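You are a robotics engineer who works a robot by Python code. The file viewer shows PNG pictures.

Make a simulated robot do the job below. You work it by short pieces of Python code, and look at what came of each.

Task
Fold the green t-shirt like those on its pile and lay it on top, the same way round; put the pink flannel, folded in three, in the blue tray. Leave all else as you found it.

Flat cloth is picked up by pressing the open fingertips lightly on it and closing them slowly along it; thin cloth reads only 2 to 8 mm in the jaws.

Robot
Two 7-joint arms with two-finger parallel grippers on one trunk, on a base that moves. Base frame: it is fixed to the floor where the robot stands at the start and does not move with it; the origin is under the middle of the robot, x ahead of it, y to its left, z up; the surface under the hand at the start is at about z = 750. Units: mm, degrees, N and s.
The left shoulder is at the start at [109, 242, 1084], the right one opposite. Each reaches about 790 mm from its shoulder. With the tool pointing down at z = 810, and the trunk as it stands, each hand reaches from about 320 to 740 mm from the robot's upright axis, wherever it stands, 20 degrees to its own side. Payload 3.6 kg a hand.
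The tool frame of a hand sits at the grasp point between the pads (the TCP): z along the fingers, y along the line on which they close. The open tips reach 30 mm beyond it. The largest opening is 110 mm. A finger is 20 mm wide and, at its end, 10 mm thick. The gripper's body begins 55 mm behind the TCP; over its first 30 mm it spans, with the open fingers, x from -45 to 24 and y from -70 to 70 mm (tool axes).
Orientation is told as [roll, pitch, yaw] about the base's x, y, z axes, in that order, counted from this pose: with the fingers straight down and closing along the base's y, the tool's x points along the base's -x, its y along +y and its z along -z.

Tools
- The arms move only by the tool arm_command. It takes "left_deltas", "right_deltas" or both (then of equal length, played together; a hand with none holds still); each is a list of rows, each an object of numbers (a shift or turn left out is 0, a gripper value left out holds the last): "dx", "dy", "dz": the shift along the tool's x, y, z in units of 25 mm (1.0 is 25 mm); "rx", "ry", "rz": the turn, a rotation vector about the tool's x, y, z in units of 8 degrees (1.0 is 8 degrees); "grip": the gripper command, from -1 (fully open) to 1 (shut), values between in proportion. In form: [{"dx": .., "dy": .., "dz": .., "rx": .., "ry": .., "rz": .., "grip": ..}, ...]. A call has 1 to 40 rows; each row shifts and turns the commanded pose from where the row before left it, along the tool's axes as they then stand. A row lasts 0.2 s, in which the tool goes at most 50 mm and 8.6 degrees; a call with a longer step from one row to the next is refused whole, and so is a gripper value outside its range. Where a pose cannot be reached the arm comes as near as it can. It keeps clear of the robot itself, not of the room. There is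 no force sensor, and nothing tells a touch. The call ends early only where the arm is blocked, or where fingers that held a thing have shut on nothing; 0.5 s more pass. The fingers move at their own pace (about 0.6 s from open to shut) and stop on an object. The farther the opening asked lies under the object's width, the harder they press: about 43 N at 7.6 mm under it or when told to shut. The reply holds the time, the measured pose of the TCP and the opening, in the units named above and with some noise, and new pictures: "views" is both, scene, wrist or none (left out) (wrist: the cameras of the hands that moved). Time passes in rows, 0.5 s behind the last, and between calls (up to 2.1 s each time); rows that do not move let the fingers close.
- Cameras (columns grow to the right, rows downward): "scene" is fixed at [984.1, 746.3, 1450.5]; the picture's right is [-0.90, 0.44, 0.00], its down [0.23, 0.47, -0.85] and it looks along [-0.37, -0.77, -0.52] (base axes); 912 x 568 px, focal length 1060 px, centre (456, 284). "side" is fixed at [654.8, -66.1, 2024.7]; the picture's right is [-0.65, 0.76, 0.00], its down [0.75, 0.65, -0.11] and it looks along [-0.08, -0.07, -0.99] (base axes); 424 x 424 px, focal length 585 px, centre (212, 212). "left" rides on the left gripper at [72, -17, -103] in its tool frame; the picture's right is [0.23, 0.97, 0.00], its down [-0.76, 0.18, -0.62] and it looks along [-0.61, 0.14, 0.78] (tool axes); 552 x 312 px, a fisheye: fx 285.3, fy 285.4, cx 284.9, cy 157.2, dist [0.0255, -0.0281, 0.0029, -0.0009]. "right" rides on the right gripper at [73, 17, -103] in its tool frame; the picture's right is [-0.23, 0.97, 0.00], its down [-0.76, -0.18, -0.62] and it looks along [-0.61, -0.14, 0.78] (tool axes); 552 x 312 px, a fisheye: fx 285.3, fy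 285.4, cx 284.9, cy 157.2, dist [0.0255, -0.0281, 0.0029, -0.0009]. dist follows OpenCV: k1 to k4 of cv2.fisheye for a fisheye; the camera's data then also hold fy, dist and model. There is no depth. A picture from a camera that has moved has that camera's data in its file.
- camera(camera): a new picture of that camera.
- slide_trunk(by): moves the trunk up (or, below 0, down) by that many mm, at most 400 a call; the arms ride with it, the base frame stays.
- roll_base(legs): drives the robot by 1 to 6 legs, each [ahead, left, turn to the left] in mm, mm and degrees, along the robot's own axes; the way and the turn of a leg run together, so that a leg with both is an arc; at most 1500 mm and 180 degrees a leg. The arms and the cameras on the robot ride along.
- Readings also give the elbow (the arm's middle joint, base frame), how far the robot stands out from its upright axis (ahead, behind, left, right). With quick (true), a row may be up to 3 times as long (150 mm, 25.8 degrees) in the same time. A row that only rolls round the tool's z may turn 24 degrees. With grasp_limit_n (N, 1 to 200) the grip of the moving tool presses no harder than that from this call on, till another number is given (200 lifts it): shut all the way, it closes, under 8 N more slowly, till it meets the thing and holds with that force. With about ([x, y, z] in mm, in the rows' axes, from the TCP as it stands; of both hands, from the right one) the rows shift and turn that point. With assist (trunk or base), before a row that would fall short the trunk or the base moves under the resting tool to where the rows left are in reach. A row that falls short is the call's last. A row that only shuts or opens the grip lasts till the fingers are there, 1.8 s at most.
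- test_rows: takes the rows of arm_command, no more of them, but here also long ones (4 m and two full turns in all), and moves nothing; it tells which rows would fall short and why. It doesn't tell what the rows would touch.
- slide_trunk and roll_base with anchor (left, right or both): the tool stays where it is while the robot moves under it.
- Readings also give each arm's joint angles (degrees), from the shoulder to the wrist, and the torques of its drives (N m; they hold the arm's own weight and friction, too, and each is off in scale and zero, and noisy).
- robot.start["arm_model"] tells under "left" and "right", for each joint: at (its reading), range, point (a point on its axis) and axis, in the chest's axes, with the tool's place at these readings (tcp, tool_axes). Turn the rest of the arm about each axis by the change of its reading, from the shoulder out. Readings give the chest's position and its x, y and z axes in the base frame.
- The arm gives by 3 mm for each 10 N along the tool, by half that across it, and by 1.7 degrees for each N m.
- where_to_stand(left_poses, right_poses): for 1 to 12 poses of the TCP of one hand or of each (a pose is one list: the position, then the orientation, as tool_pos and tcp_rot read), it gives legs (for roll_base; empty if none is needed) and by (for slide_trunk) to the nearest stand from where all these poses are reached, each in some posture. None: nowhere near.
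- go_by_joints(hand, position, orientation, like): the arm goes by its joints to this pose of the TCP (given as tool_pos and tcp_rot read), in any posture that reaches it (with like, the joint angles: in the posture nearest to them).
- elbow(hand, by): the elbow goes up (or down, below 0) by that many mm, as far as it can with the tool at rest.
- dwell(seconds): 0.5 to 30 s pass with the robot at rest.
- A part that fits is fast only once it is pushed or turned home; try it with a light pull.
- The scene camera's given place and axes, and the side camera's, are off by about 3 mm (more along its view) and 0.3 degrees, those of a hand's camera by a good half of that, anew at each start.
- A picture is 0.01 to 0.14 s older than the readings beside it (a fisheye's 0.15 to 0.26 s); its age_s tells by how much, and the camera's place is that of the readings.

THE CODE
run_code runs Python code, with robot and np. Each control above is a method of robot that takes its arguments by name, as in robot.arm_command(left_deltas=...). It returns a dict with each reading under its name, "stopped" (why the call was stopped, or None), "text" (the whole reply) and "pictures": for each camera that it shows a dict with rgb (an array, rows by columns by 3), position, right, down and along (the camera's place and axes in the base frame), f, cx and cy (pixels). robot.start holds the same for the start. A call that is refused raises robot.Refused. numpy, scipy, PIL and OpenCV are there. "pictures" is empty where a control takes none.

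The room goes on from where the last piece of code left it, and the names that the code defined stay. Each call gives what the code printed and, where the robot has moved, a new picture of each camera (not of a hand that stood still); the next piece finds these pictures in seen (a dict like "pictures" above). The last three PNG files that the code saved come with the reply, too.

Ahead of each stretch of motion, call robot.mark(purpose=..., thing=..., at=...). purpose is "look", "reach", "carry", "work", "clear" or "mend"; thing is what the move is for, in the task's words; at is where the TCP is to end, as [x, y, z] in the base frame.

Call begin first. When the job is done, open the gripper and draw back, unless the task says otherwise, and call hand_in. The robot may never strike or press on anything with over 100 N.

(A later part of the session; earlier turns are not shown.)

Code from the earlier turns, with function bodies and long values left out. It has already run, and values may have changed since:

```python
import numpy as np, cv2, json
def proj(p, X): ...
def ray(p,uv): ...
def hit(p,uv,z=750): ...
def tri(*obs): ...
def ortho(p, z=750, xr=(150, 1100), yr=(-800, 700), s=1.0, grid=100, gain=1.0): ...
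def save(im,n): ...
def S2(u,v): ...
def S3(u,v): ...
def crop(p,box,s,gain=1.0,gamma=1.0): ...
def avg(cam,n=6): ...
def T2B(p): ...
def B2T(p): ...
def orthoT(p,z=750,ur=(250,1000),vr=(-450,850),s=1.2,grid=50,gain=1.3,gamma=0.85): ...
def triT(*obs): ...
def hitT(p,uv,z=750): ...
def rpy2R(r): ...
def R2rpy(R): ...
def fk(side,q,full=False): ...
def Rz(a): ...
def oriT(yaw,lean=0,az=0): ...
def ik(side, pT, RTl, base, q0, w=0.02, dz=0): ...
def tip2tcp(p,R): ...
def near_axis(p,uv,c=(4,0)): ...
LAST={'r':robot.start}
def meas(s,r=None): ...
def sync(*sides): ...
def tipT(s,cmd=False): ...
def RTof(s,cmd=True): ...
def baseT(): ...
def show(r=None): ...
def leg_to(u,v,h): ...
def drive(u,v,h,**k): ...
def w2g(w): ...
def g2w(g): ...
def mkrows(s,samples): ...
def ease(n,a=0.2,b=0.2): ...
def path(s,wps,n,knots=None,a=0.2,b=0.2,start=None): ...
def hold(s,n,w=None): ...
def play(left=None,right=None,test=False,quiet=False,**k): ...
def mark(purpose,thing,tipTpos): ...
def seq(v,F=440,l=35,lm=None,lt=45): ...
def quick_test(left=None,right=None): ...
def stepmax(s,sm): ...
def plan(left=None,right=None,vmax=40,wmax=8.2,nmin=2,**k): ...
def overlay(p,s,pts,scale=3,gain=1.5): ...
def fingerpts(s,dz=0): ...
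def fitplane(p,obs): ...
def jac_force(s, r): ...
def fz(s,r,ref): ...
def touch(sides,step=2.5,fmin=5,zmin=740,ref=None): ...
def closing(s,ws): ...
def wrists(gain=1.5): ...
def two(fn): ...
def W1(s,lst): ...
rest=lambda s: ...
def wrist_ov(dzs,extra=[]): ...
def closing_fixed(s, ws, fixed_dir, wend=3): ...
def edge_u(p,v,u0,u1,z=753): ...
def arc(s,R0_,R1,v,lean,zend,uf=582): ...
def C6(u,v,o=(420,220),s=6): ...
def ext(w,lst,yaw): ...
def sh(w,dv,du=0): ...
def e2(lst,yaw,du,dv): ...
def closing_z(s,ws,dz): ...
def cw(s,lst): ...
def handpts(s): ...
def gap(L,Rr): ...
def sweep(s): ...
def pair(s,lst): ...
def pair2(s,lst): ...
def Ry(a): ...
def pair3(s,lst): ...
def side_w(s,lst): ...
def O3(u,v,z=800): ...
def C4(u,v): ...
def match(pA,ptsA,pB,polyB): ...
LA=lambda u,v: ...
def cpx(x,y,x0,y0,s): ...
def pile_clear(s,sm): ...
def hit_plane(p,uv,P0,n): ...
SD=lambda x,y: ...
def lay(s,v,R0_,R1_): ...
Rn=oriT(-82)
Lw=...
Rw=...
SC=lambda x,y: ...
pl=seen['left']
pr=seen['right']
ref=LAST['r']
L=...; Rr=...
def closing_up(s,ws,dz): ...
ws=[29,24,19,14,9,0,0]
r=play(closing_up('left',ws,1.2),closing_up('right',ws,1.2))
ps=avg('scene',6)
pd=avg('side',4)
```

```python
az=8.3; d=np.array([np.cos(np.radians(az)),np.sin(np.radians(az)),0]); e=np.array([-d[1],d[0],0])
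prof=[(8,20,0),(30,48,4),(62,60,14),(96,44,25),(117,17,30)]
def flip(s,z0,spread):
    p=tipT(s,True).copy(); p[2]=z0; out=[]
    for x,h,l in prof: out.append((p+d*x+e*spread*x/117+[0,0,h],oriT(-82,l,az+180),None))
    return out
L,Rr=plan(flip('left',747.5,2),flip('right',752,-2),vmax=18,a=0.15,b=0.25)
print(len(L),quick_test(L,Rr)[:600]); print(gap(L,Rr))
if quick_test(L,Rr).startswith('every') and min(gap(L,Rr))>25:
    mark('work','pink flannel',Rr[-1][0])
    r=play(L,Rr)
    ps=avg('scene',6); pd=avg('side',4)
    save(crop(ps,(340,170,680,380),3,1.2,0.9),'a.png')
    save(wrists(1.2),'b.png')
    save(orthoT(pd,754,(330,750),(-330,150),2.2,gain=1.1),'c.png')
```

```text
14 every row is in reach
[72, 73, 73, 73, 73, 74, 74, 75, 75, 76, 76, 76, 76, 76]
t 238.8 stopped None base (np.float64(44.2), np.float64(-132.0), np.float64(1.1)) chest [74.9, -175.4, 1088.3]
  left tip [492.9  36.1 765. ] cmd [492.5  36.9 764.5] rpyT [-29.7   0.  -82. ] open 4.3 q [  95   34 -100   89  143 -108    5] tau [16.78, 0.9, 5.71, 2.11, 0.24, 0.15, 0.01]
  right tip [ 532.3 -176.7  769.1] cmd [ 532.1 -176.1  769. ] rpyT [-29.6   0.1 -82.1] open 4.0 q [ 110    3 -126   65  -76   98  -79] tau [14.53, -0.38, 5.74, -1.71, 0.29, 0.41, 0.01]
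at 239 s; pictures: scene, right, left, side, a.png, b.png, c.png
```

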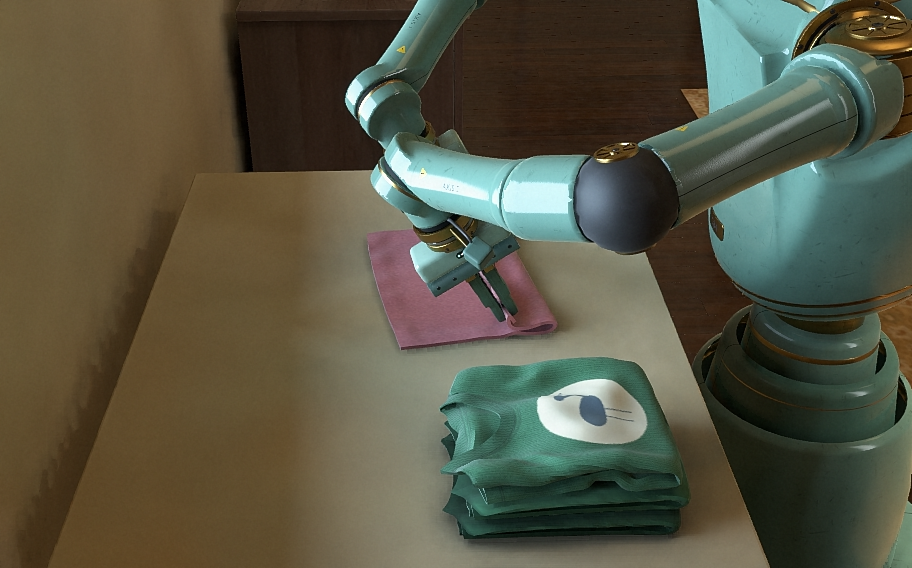

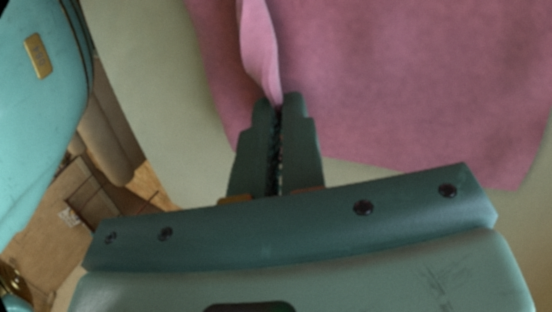

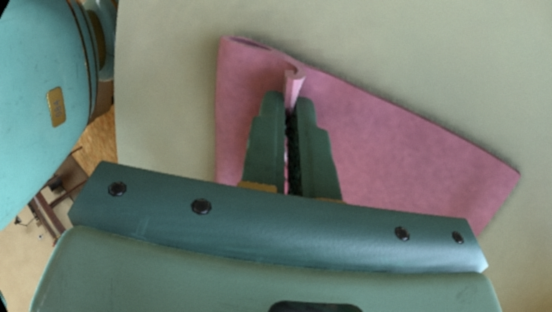

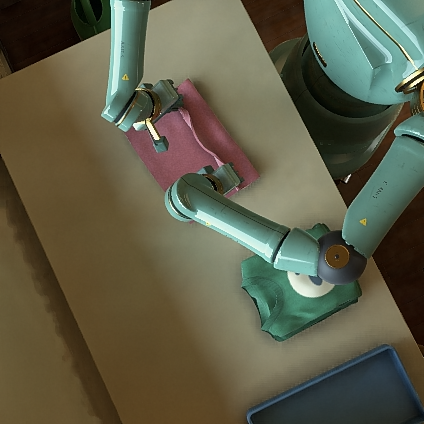

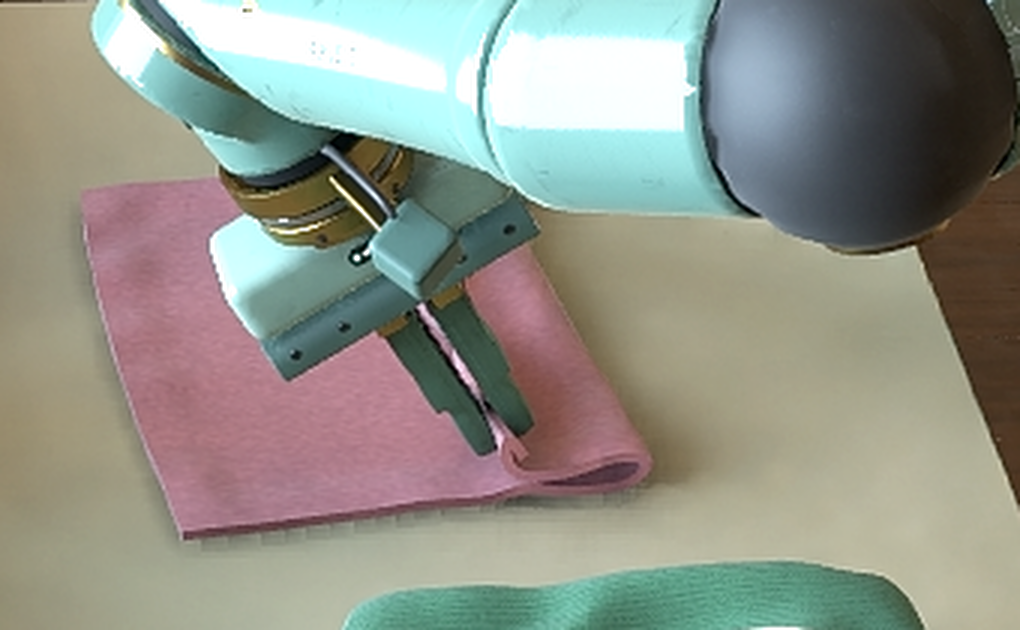

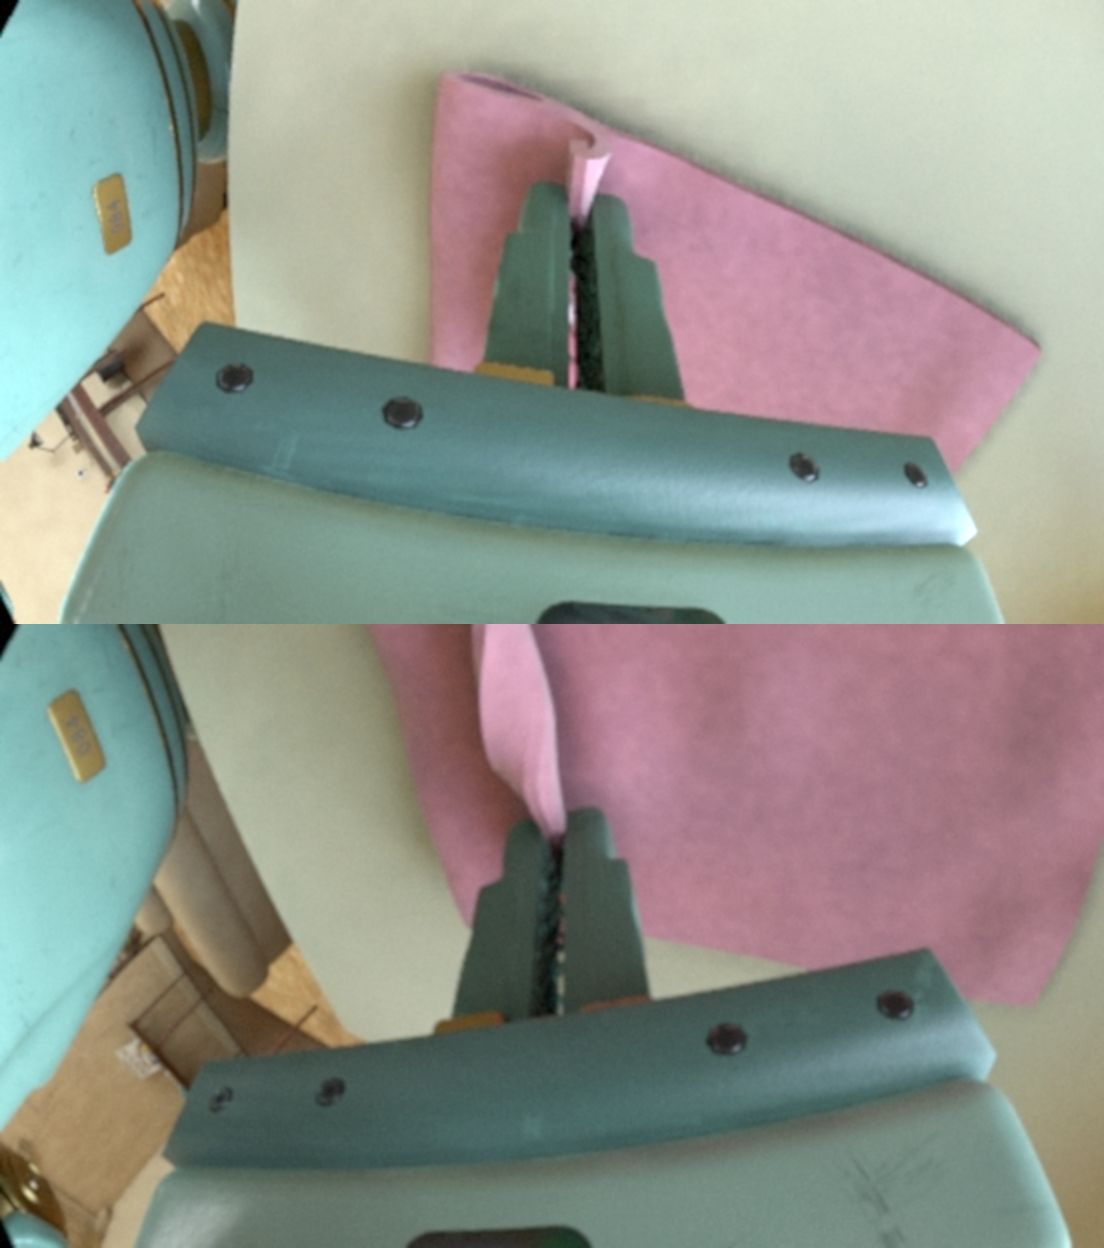

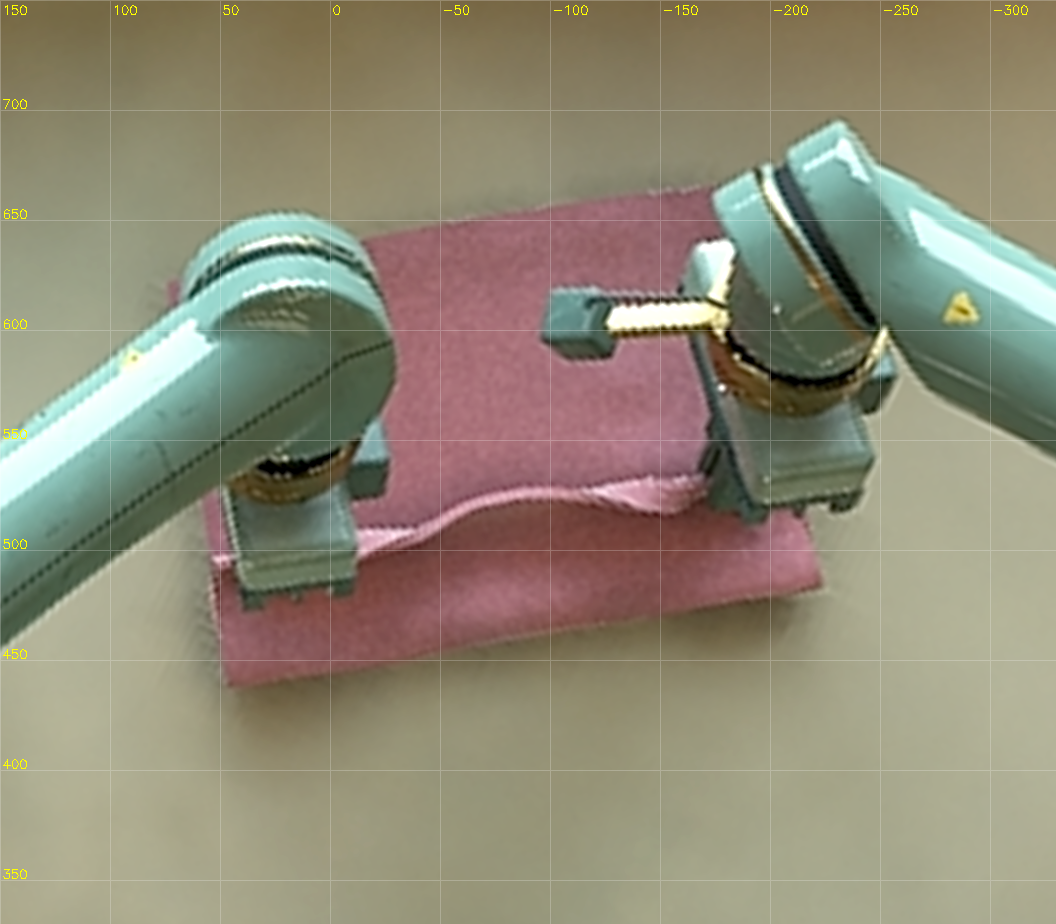

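```python
pL=tipT('left',True); pR=tipT('right',True); up=np.array([0,0,1.])
def rel(p,s,target,yaw):
    R30=oriT(-82,30,az+180)
    first=[(p+up*2,R30,12),(p+up*6+d*3,R30,24)]
    wps=[(p+d*30+up*32,oriT(-82,24,az+180),30),(np.array(target)-d*35+up*8,oriT(yaw,8,az+180),34),(np.array(target),oriT(yaw),34)]
    return first,wps,(first[-1][0],R30,24)
fl,wl,sl=rel(pL,'left',[611.5,51.5,795.],-80); fr,wr,sr=rel(pR,'right',[650,-178,799.],-85)
n=9
L=fl+path('left',wl,n,a=0.15,b=0.3,start=sl); Rr=fr+path('right',wr,n,a=0.15,b=0.3,start=sr)
print(stepmax('left',L),stepmax('right',Rr),quick_test(L,Rr)[:400],gap(L,Rr))
if quick_test(L,Rr).startswith('every') and min(gap(L,Rr))>25:
    mark('reach','pink flannel',[650,-178,752])
    r=play(L,Rr)
    ps=avg('scene',6); pd=avg('side',4)
    save(crop(ps,(340,170,680,380),3,1.2,0.9),'a.png')
    save(wrist_ov({'left':-(tipT('left')[2]-751),'right':-(tipT('right')[2]-755)}),'b.png')
    save(orthoT(pd,756,(330,750),(-330,150),2.2,gain=1.1),'c.png')
```

```text
(np.float64(17.865723308224286), np.float64(5.126461643390077)) (np.float64(17.880106513700174), np.float64(5.186325396032624)) every row is in reach [76, 76, 76, 76, 78, 83, 90, 93, 94, 93, 93]
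t 241.7 stopped None base (np.float64(44.2), np.float64(-132.0), np.float64(1.1)) chest [74.9, -175.5, 1088.3]
  left tip [611.6  50.5 795.2] cmd [611.5  51.5 795. ] rpyT [  0.1   0.2 -79.9] open 33.7 q [ 99  34 -94  90 116 -99   6] tau [18.0, 0.7, 6.38, 1.58, -0.22, 0.06, -0.12]
  right tip [ 649.6 -178.3  798.6] cmd [ 650. -178.  799.] rpyT [  0.1   0.  -85. ] open 34.0 q [ 116    6 -124   68  -87   77  -62] tau [15.59, 0.58, 6.05, -2.19, -0.11, -0.01, 0.07]
at 242 s; pictures: scene, right, left, side, a.png, b.png, c.png
```

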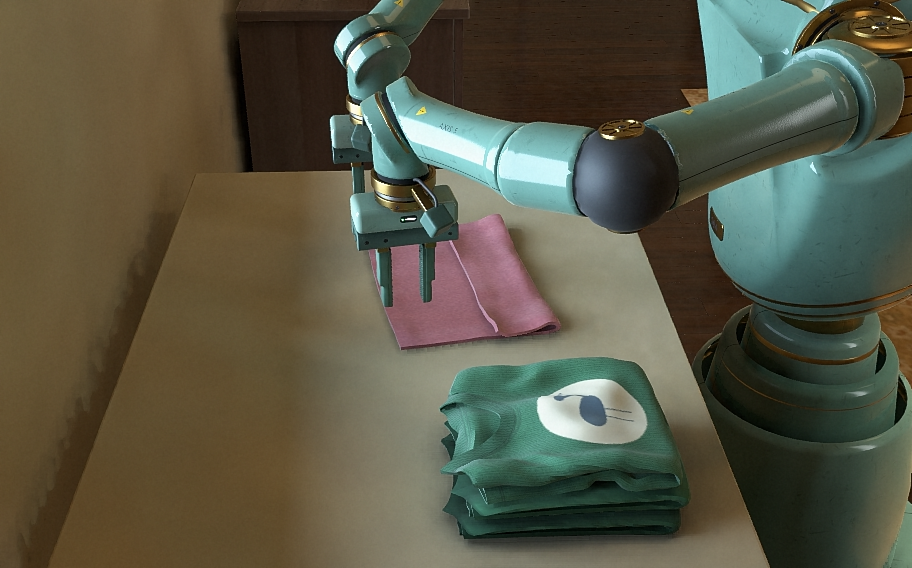

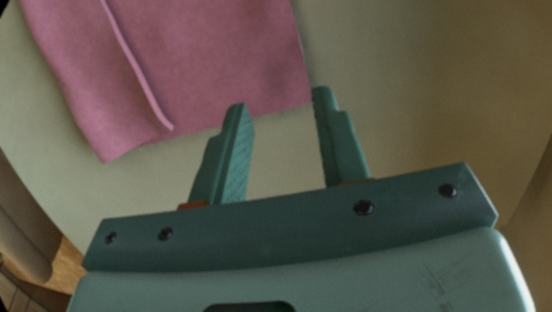

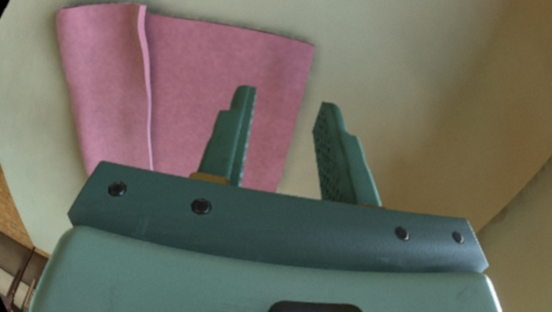

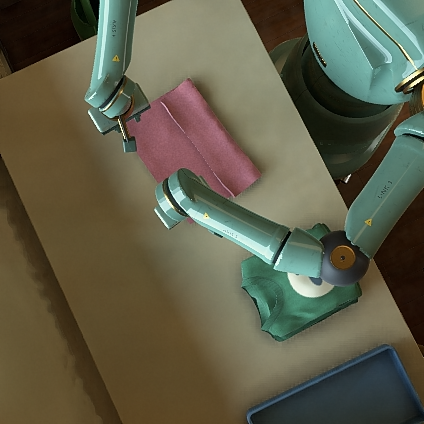

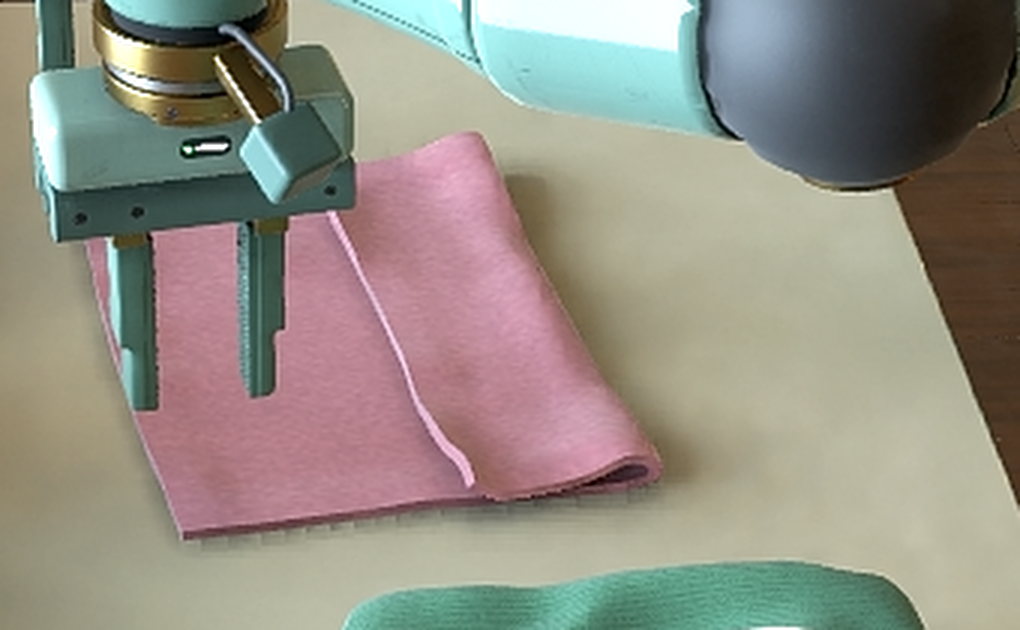

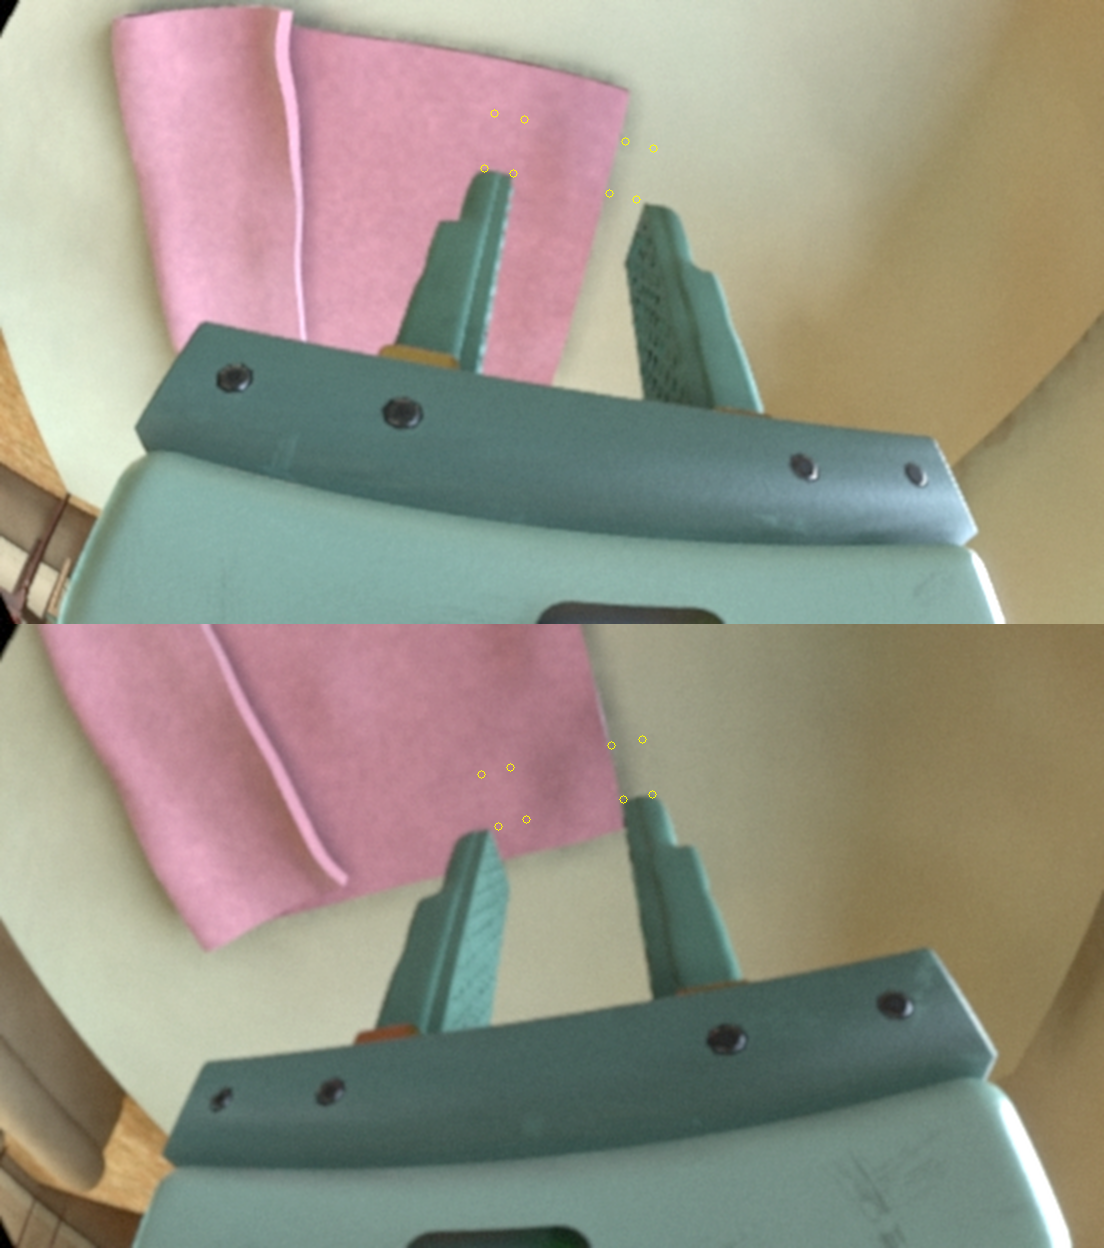

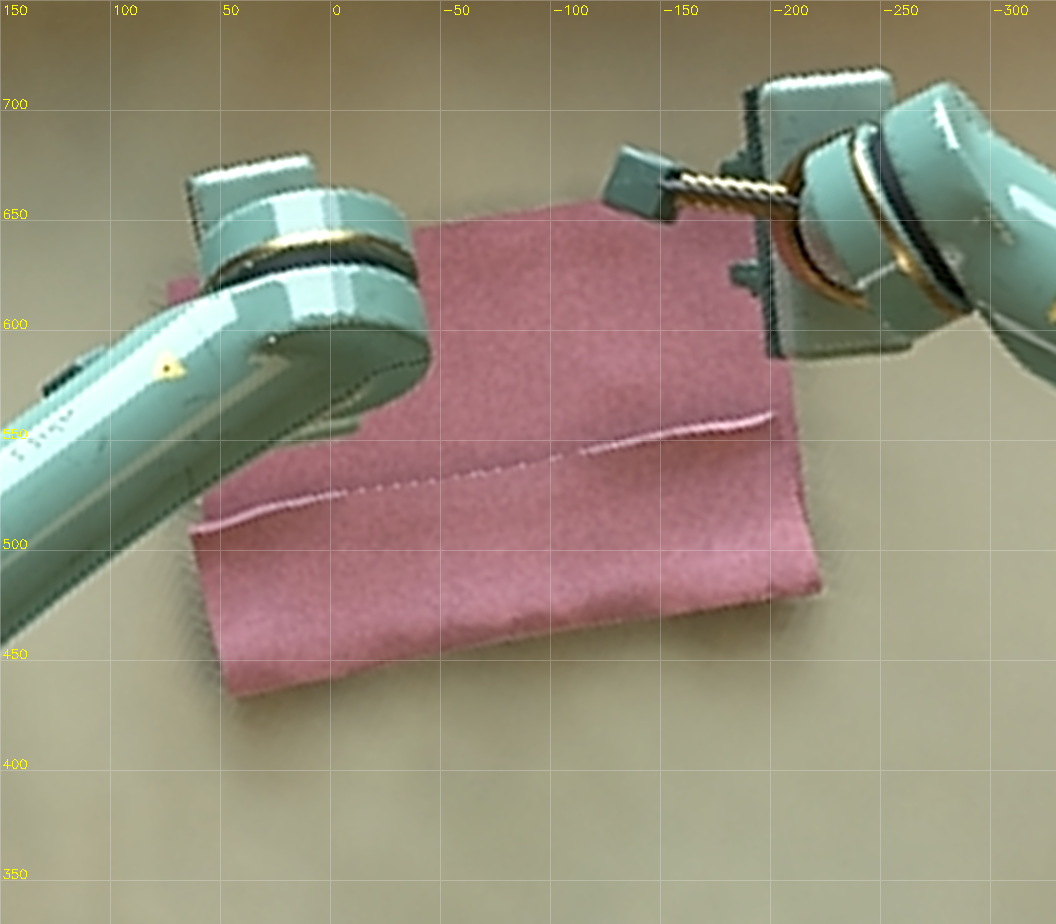

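```python
ref=LAST['r']
L,Rr=plan([(np.array([611.3,54,773.]),oriT(-80),None),(np.array([611,55,746.]),oriT(-80),None)],[(np.array([652,-178,777.]),oriT(-85),None),(np.array([652.5,-178,750.5]),oriT(-85),None)],vmax=16,a=0.1,b=0.55)
r=play(L,Rr)
print([round(fz(s,r,ref),1) for s in ('left','right')])
save(wrist_ov({'left':0,'right':0}),'b.png')
```

```text
t 242.9 stopped None base (np.float64(44.2), np.float64(-132.0), np.float64(1.1)) chest [73.9, -175.3, 1088.7]
  left tip [610.9  53.6 748.7] cmd [611.  55. 746.] rpyT [  0.1   0.2 -80. ] open 33.7 q [ 93  34 -95  87 110 -95   2] tau [16.32, 0.05, 5.32, 1.53, -0.37, 0.23, -0.07]
  right tip [ 652.7 -178.9  754.9] cmd [ 652.5 -178.   750.5] rpyT [  0.2  -0.1 -85.1] open 34.0 q [ 110    5 -125   64  -88   73  -62] tau [11.01, -0.73, 4.0, -0.95, 0.03, 0.0, 0.03]
[3.6, 9.4]
at 243 s; pictures: scene, right, left, side, b.png
```

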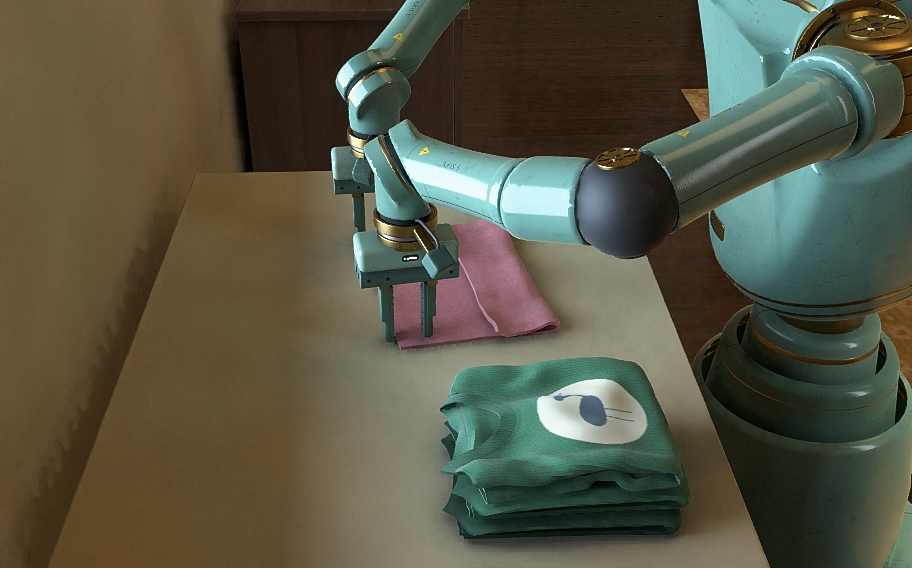

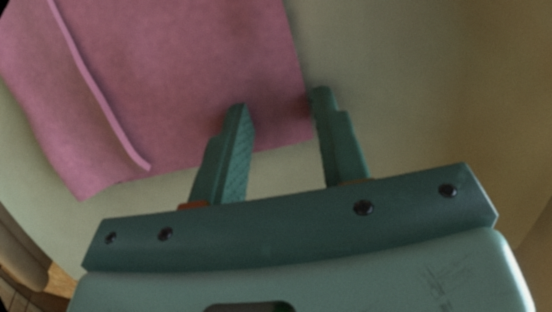

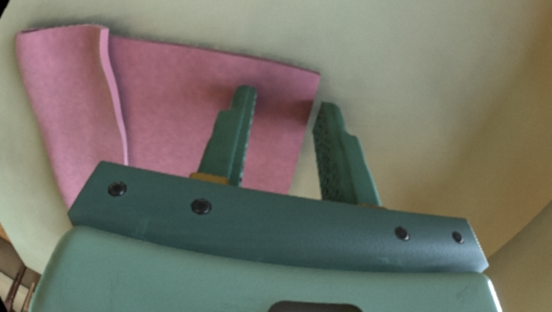

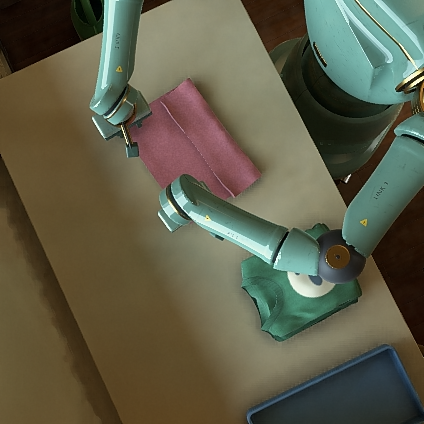

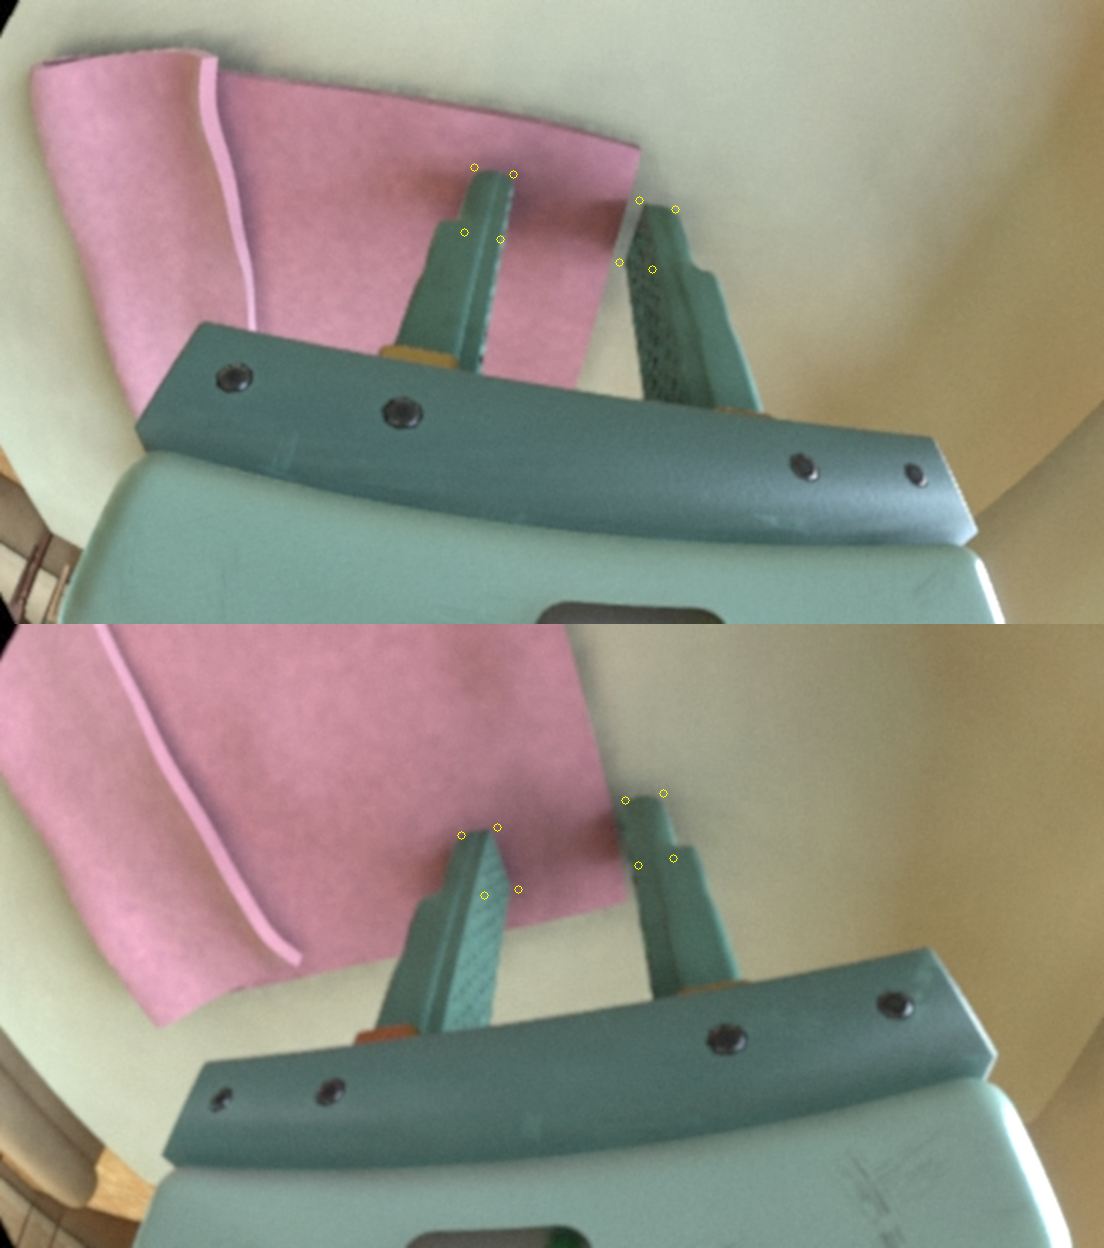

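```python
ws=[None,29,24,19,14,9,0,0]
r=play(closing_up('left',ws,-2.2),closing_up('right',ws,0))
ps=avg('scene',6); pd=avg('side',4)
save(crop(ps,(340,170,680,380),3,1.2,0.9),'a.png')
save(wrists(1.2),'b.png')
save(orthoT(pd,758,(330,750),(-330,150),2.2,gain=1.1),'c.png')
```

```text
t 246.0 stopped None base (np.float64(44.2), np.float64(-132.0), np.float64(1.1)) chest [73.6, -175.4, 1088.5]
  left tip [610.7  53.1 748.2] cmd [611.   55.  743.8] rpyT [  0.3  -0.2 -80.1] open 4.6 q [ 93  34 -94  87 109 -94   2] tau [14.7, 1.78, 3.68, 1.58, -0.26, -0.14, -0.09]
  right tip [ 652.3 -178.7  754.8] cmd [ 652.5 -178.   750.5] rpyT [  0.1  -0.1 -84.8] open 4.6 q [ 110    5 -125   64  -88   74  -63] tau [12.36, 0.49, 4.21, -1.83, -0.38, -0.25, 0.05]
at 246 s; pictures: scene, right, left, side, a.png, b.png, c.png
```

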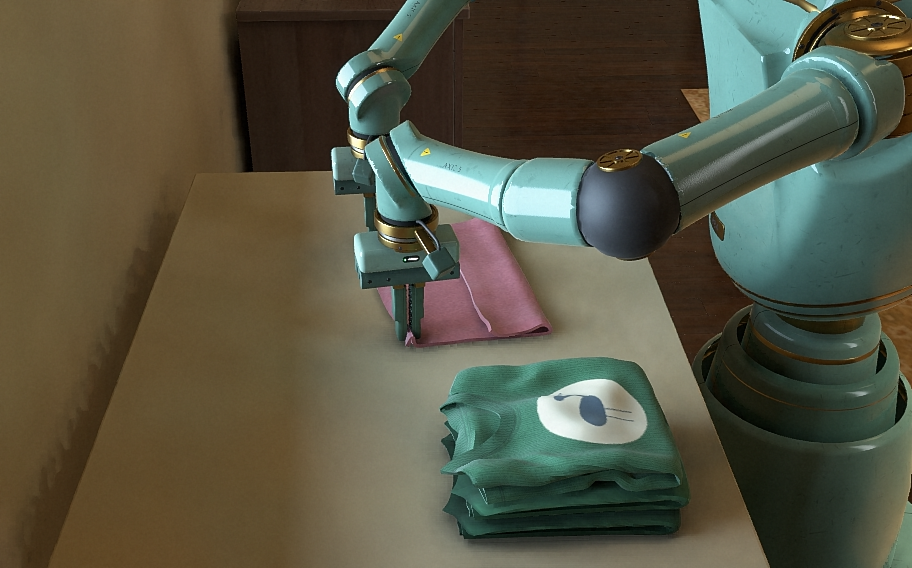

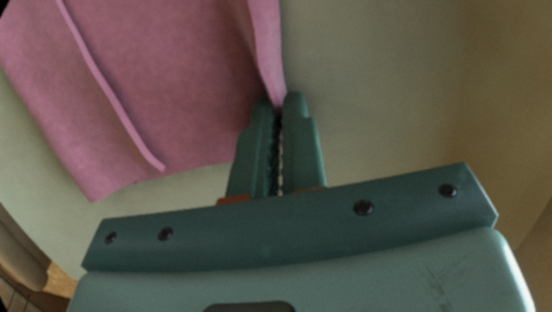

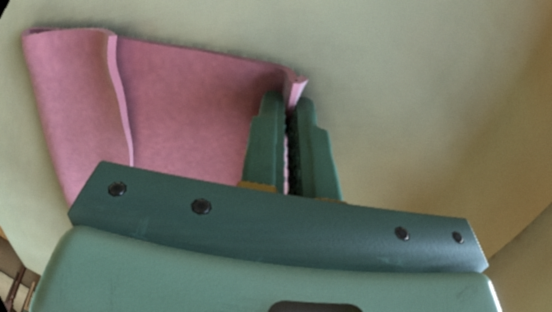

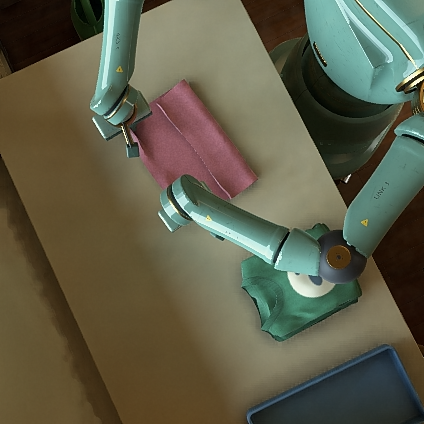

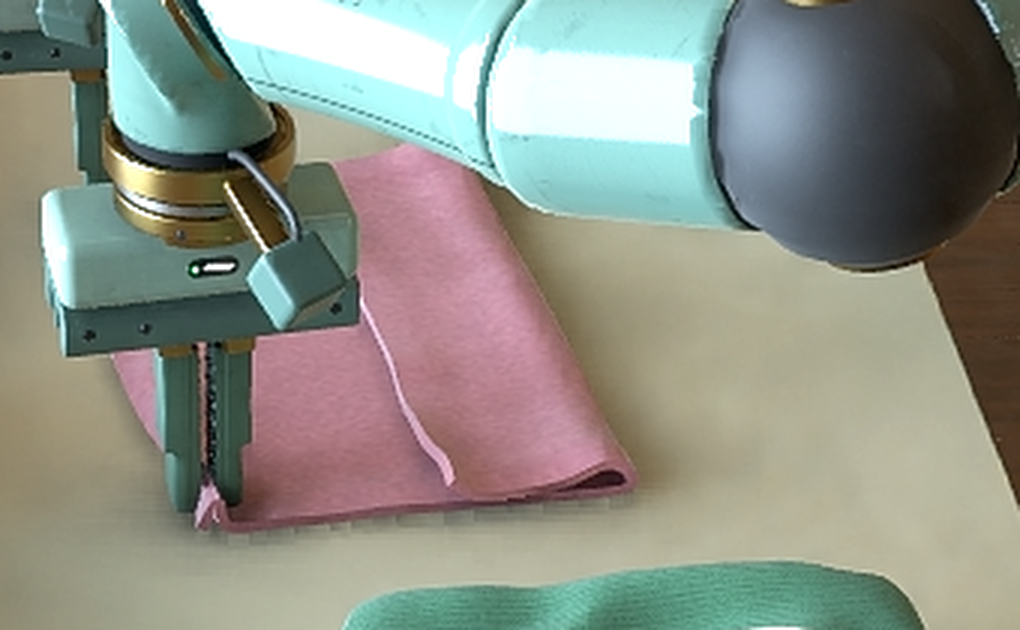

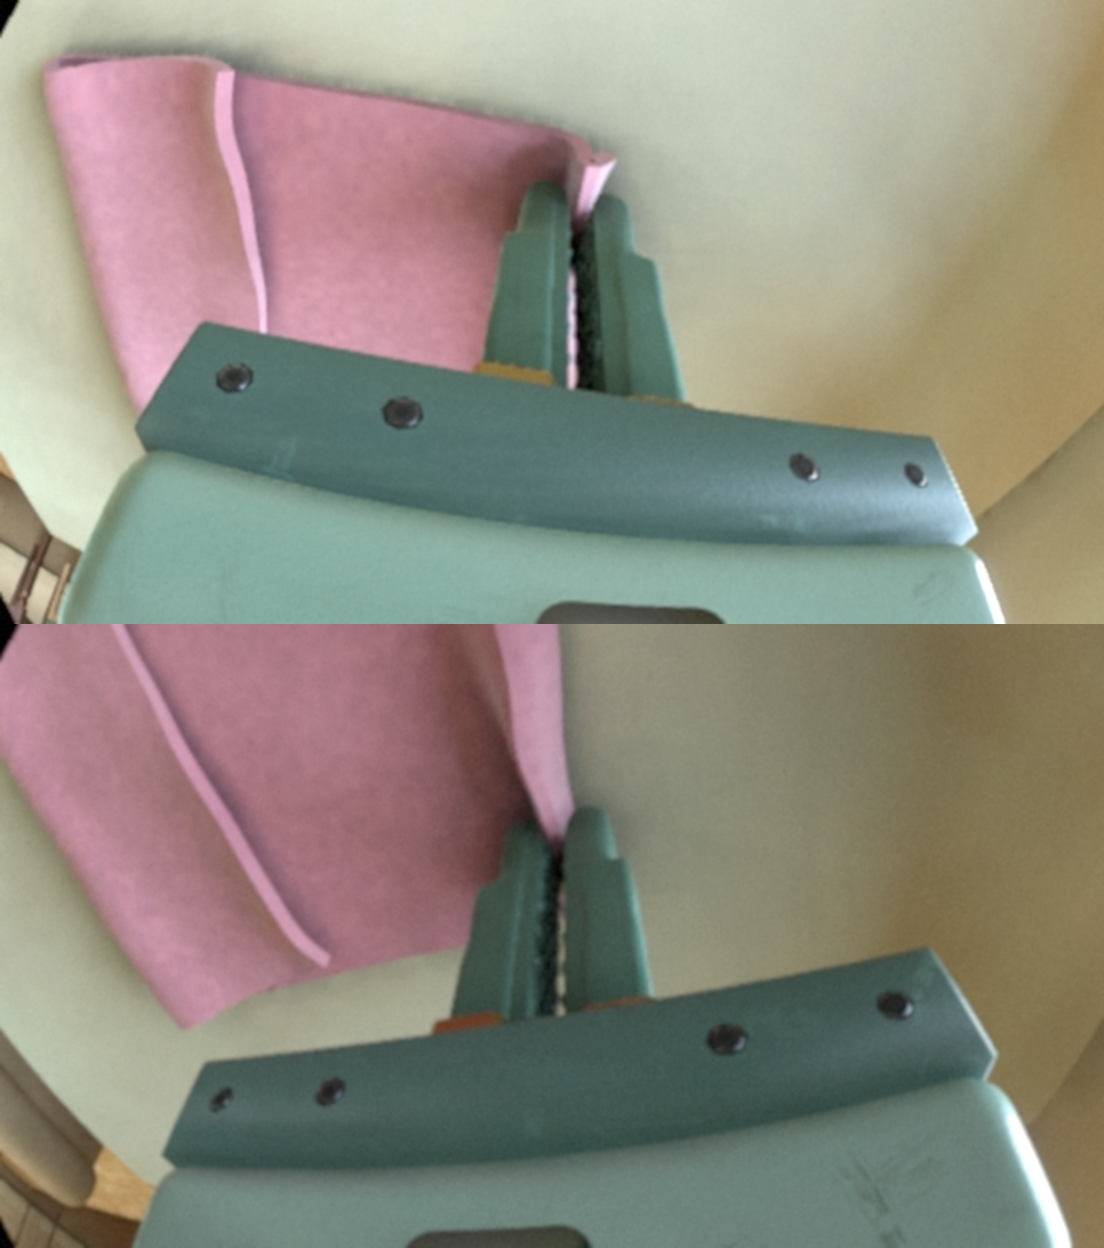

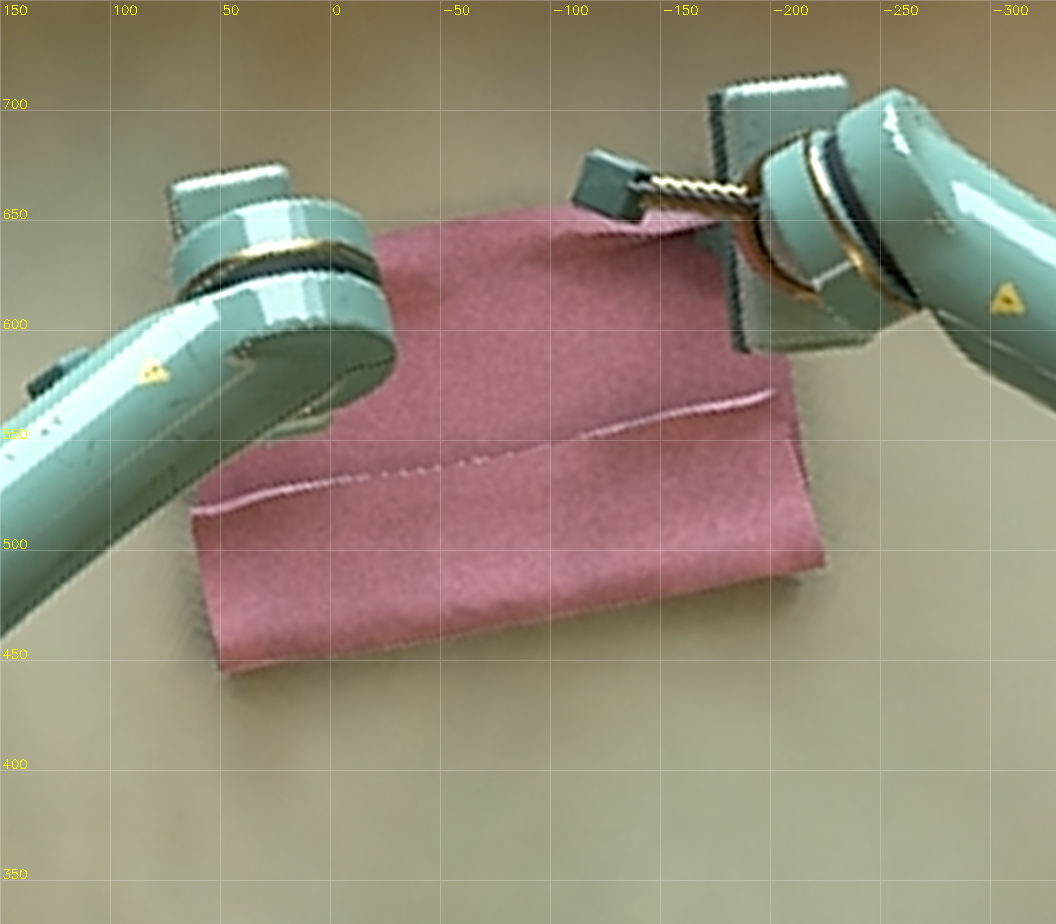

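```python
az=8.0; d=np.array([np.cos(np.radians(az)),np.sin(np.radians(az)),0]); e=np.array([-d[1],d[0],0])
prof=[(8,21,0),(32,54,3),(70,70,12),(110,54,22),(137,24,27)]
def flip2(s,z0,y0):
    p=tipT(s,True).copy(); p[2]=z0; out=[]
    for x,h,l in prof: out.append((p-d*x+[0,0,h],oriT(y0+(-81-y0)*x/137,l,az+1),None))
    return out
L,Rr=plan(flip2('left',746,-80),flip2('right',752,-85),vmax=19,a=0.15,b=0.25)
t=quick_test(L,Rr); print(len(L),t[:700]); print(gap(L,Rr))
if t.startswith('every') and min(gap(L,Rr))>25:
    mark('work','pink flannel',Rr[-1][0])
    r=play(L,Rr)
    ps=avg('scene',6); pd=avg('side',4)
    save(crop(ps,(400,170,640,380),4,1.2,0.9),'a.png')
    save(wrists(1.2),'b.png')
    save(orthoT(pd,760,(330,750),(-330,150),2.2,gain=1.1),'c.png')
```

```text
14 every row is in reach
[97, 97, 97, 97, 97, 97, 97, 97, 97, 97, 97, 97, 97, 97]
t 249.2 stopped None base (np.float64(44.2), np.float64(-132.0), np.float64(1.1)) chest [75.3, -175.8, 1087.4]
  left tip [475.1  34.9 771.1] cmd [475.3  35.9 770. ] rpyT [ 27.   -0.1 -80.7] open 4.3 q [  95   42 -108  139   75 -108   56] tau [13.15, 0.38, 4.14, 3.29, -0.62, -0.48, -0.06]
  right tip [ 516.1 -197.8  776.4] cmd [ 516.8 -197.1  776. ] rpyT [ 27.2   0.2 -81. ] open 4.3 q [ 126   13 -135  127 -147   66   14] tau [11.27, 0.34, 5.08, -0.12, -0.28, 0.23, -0.01]
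at 249 s; pictures: scene, right, left, side, a.png, b.png, c.png
```

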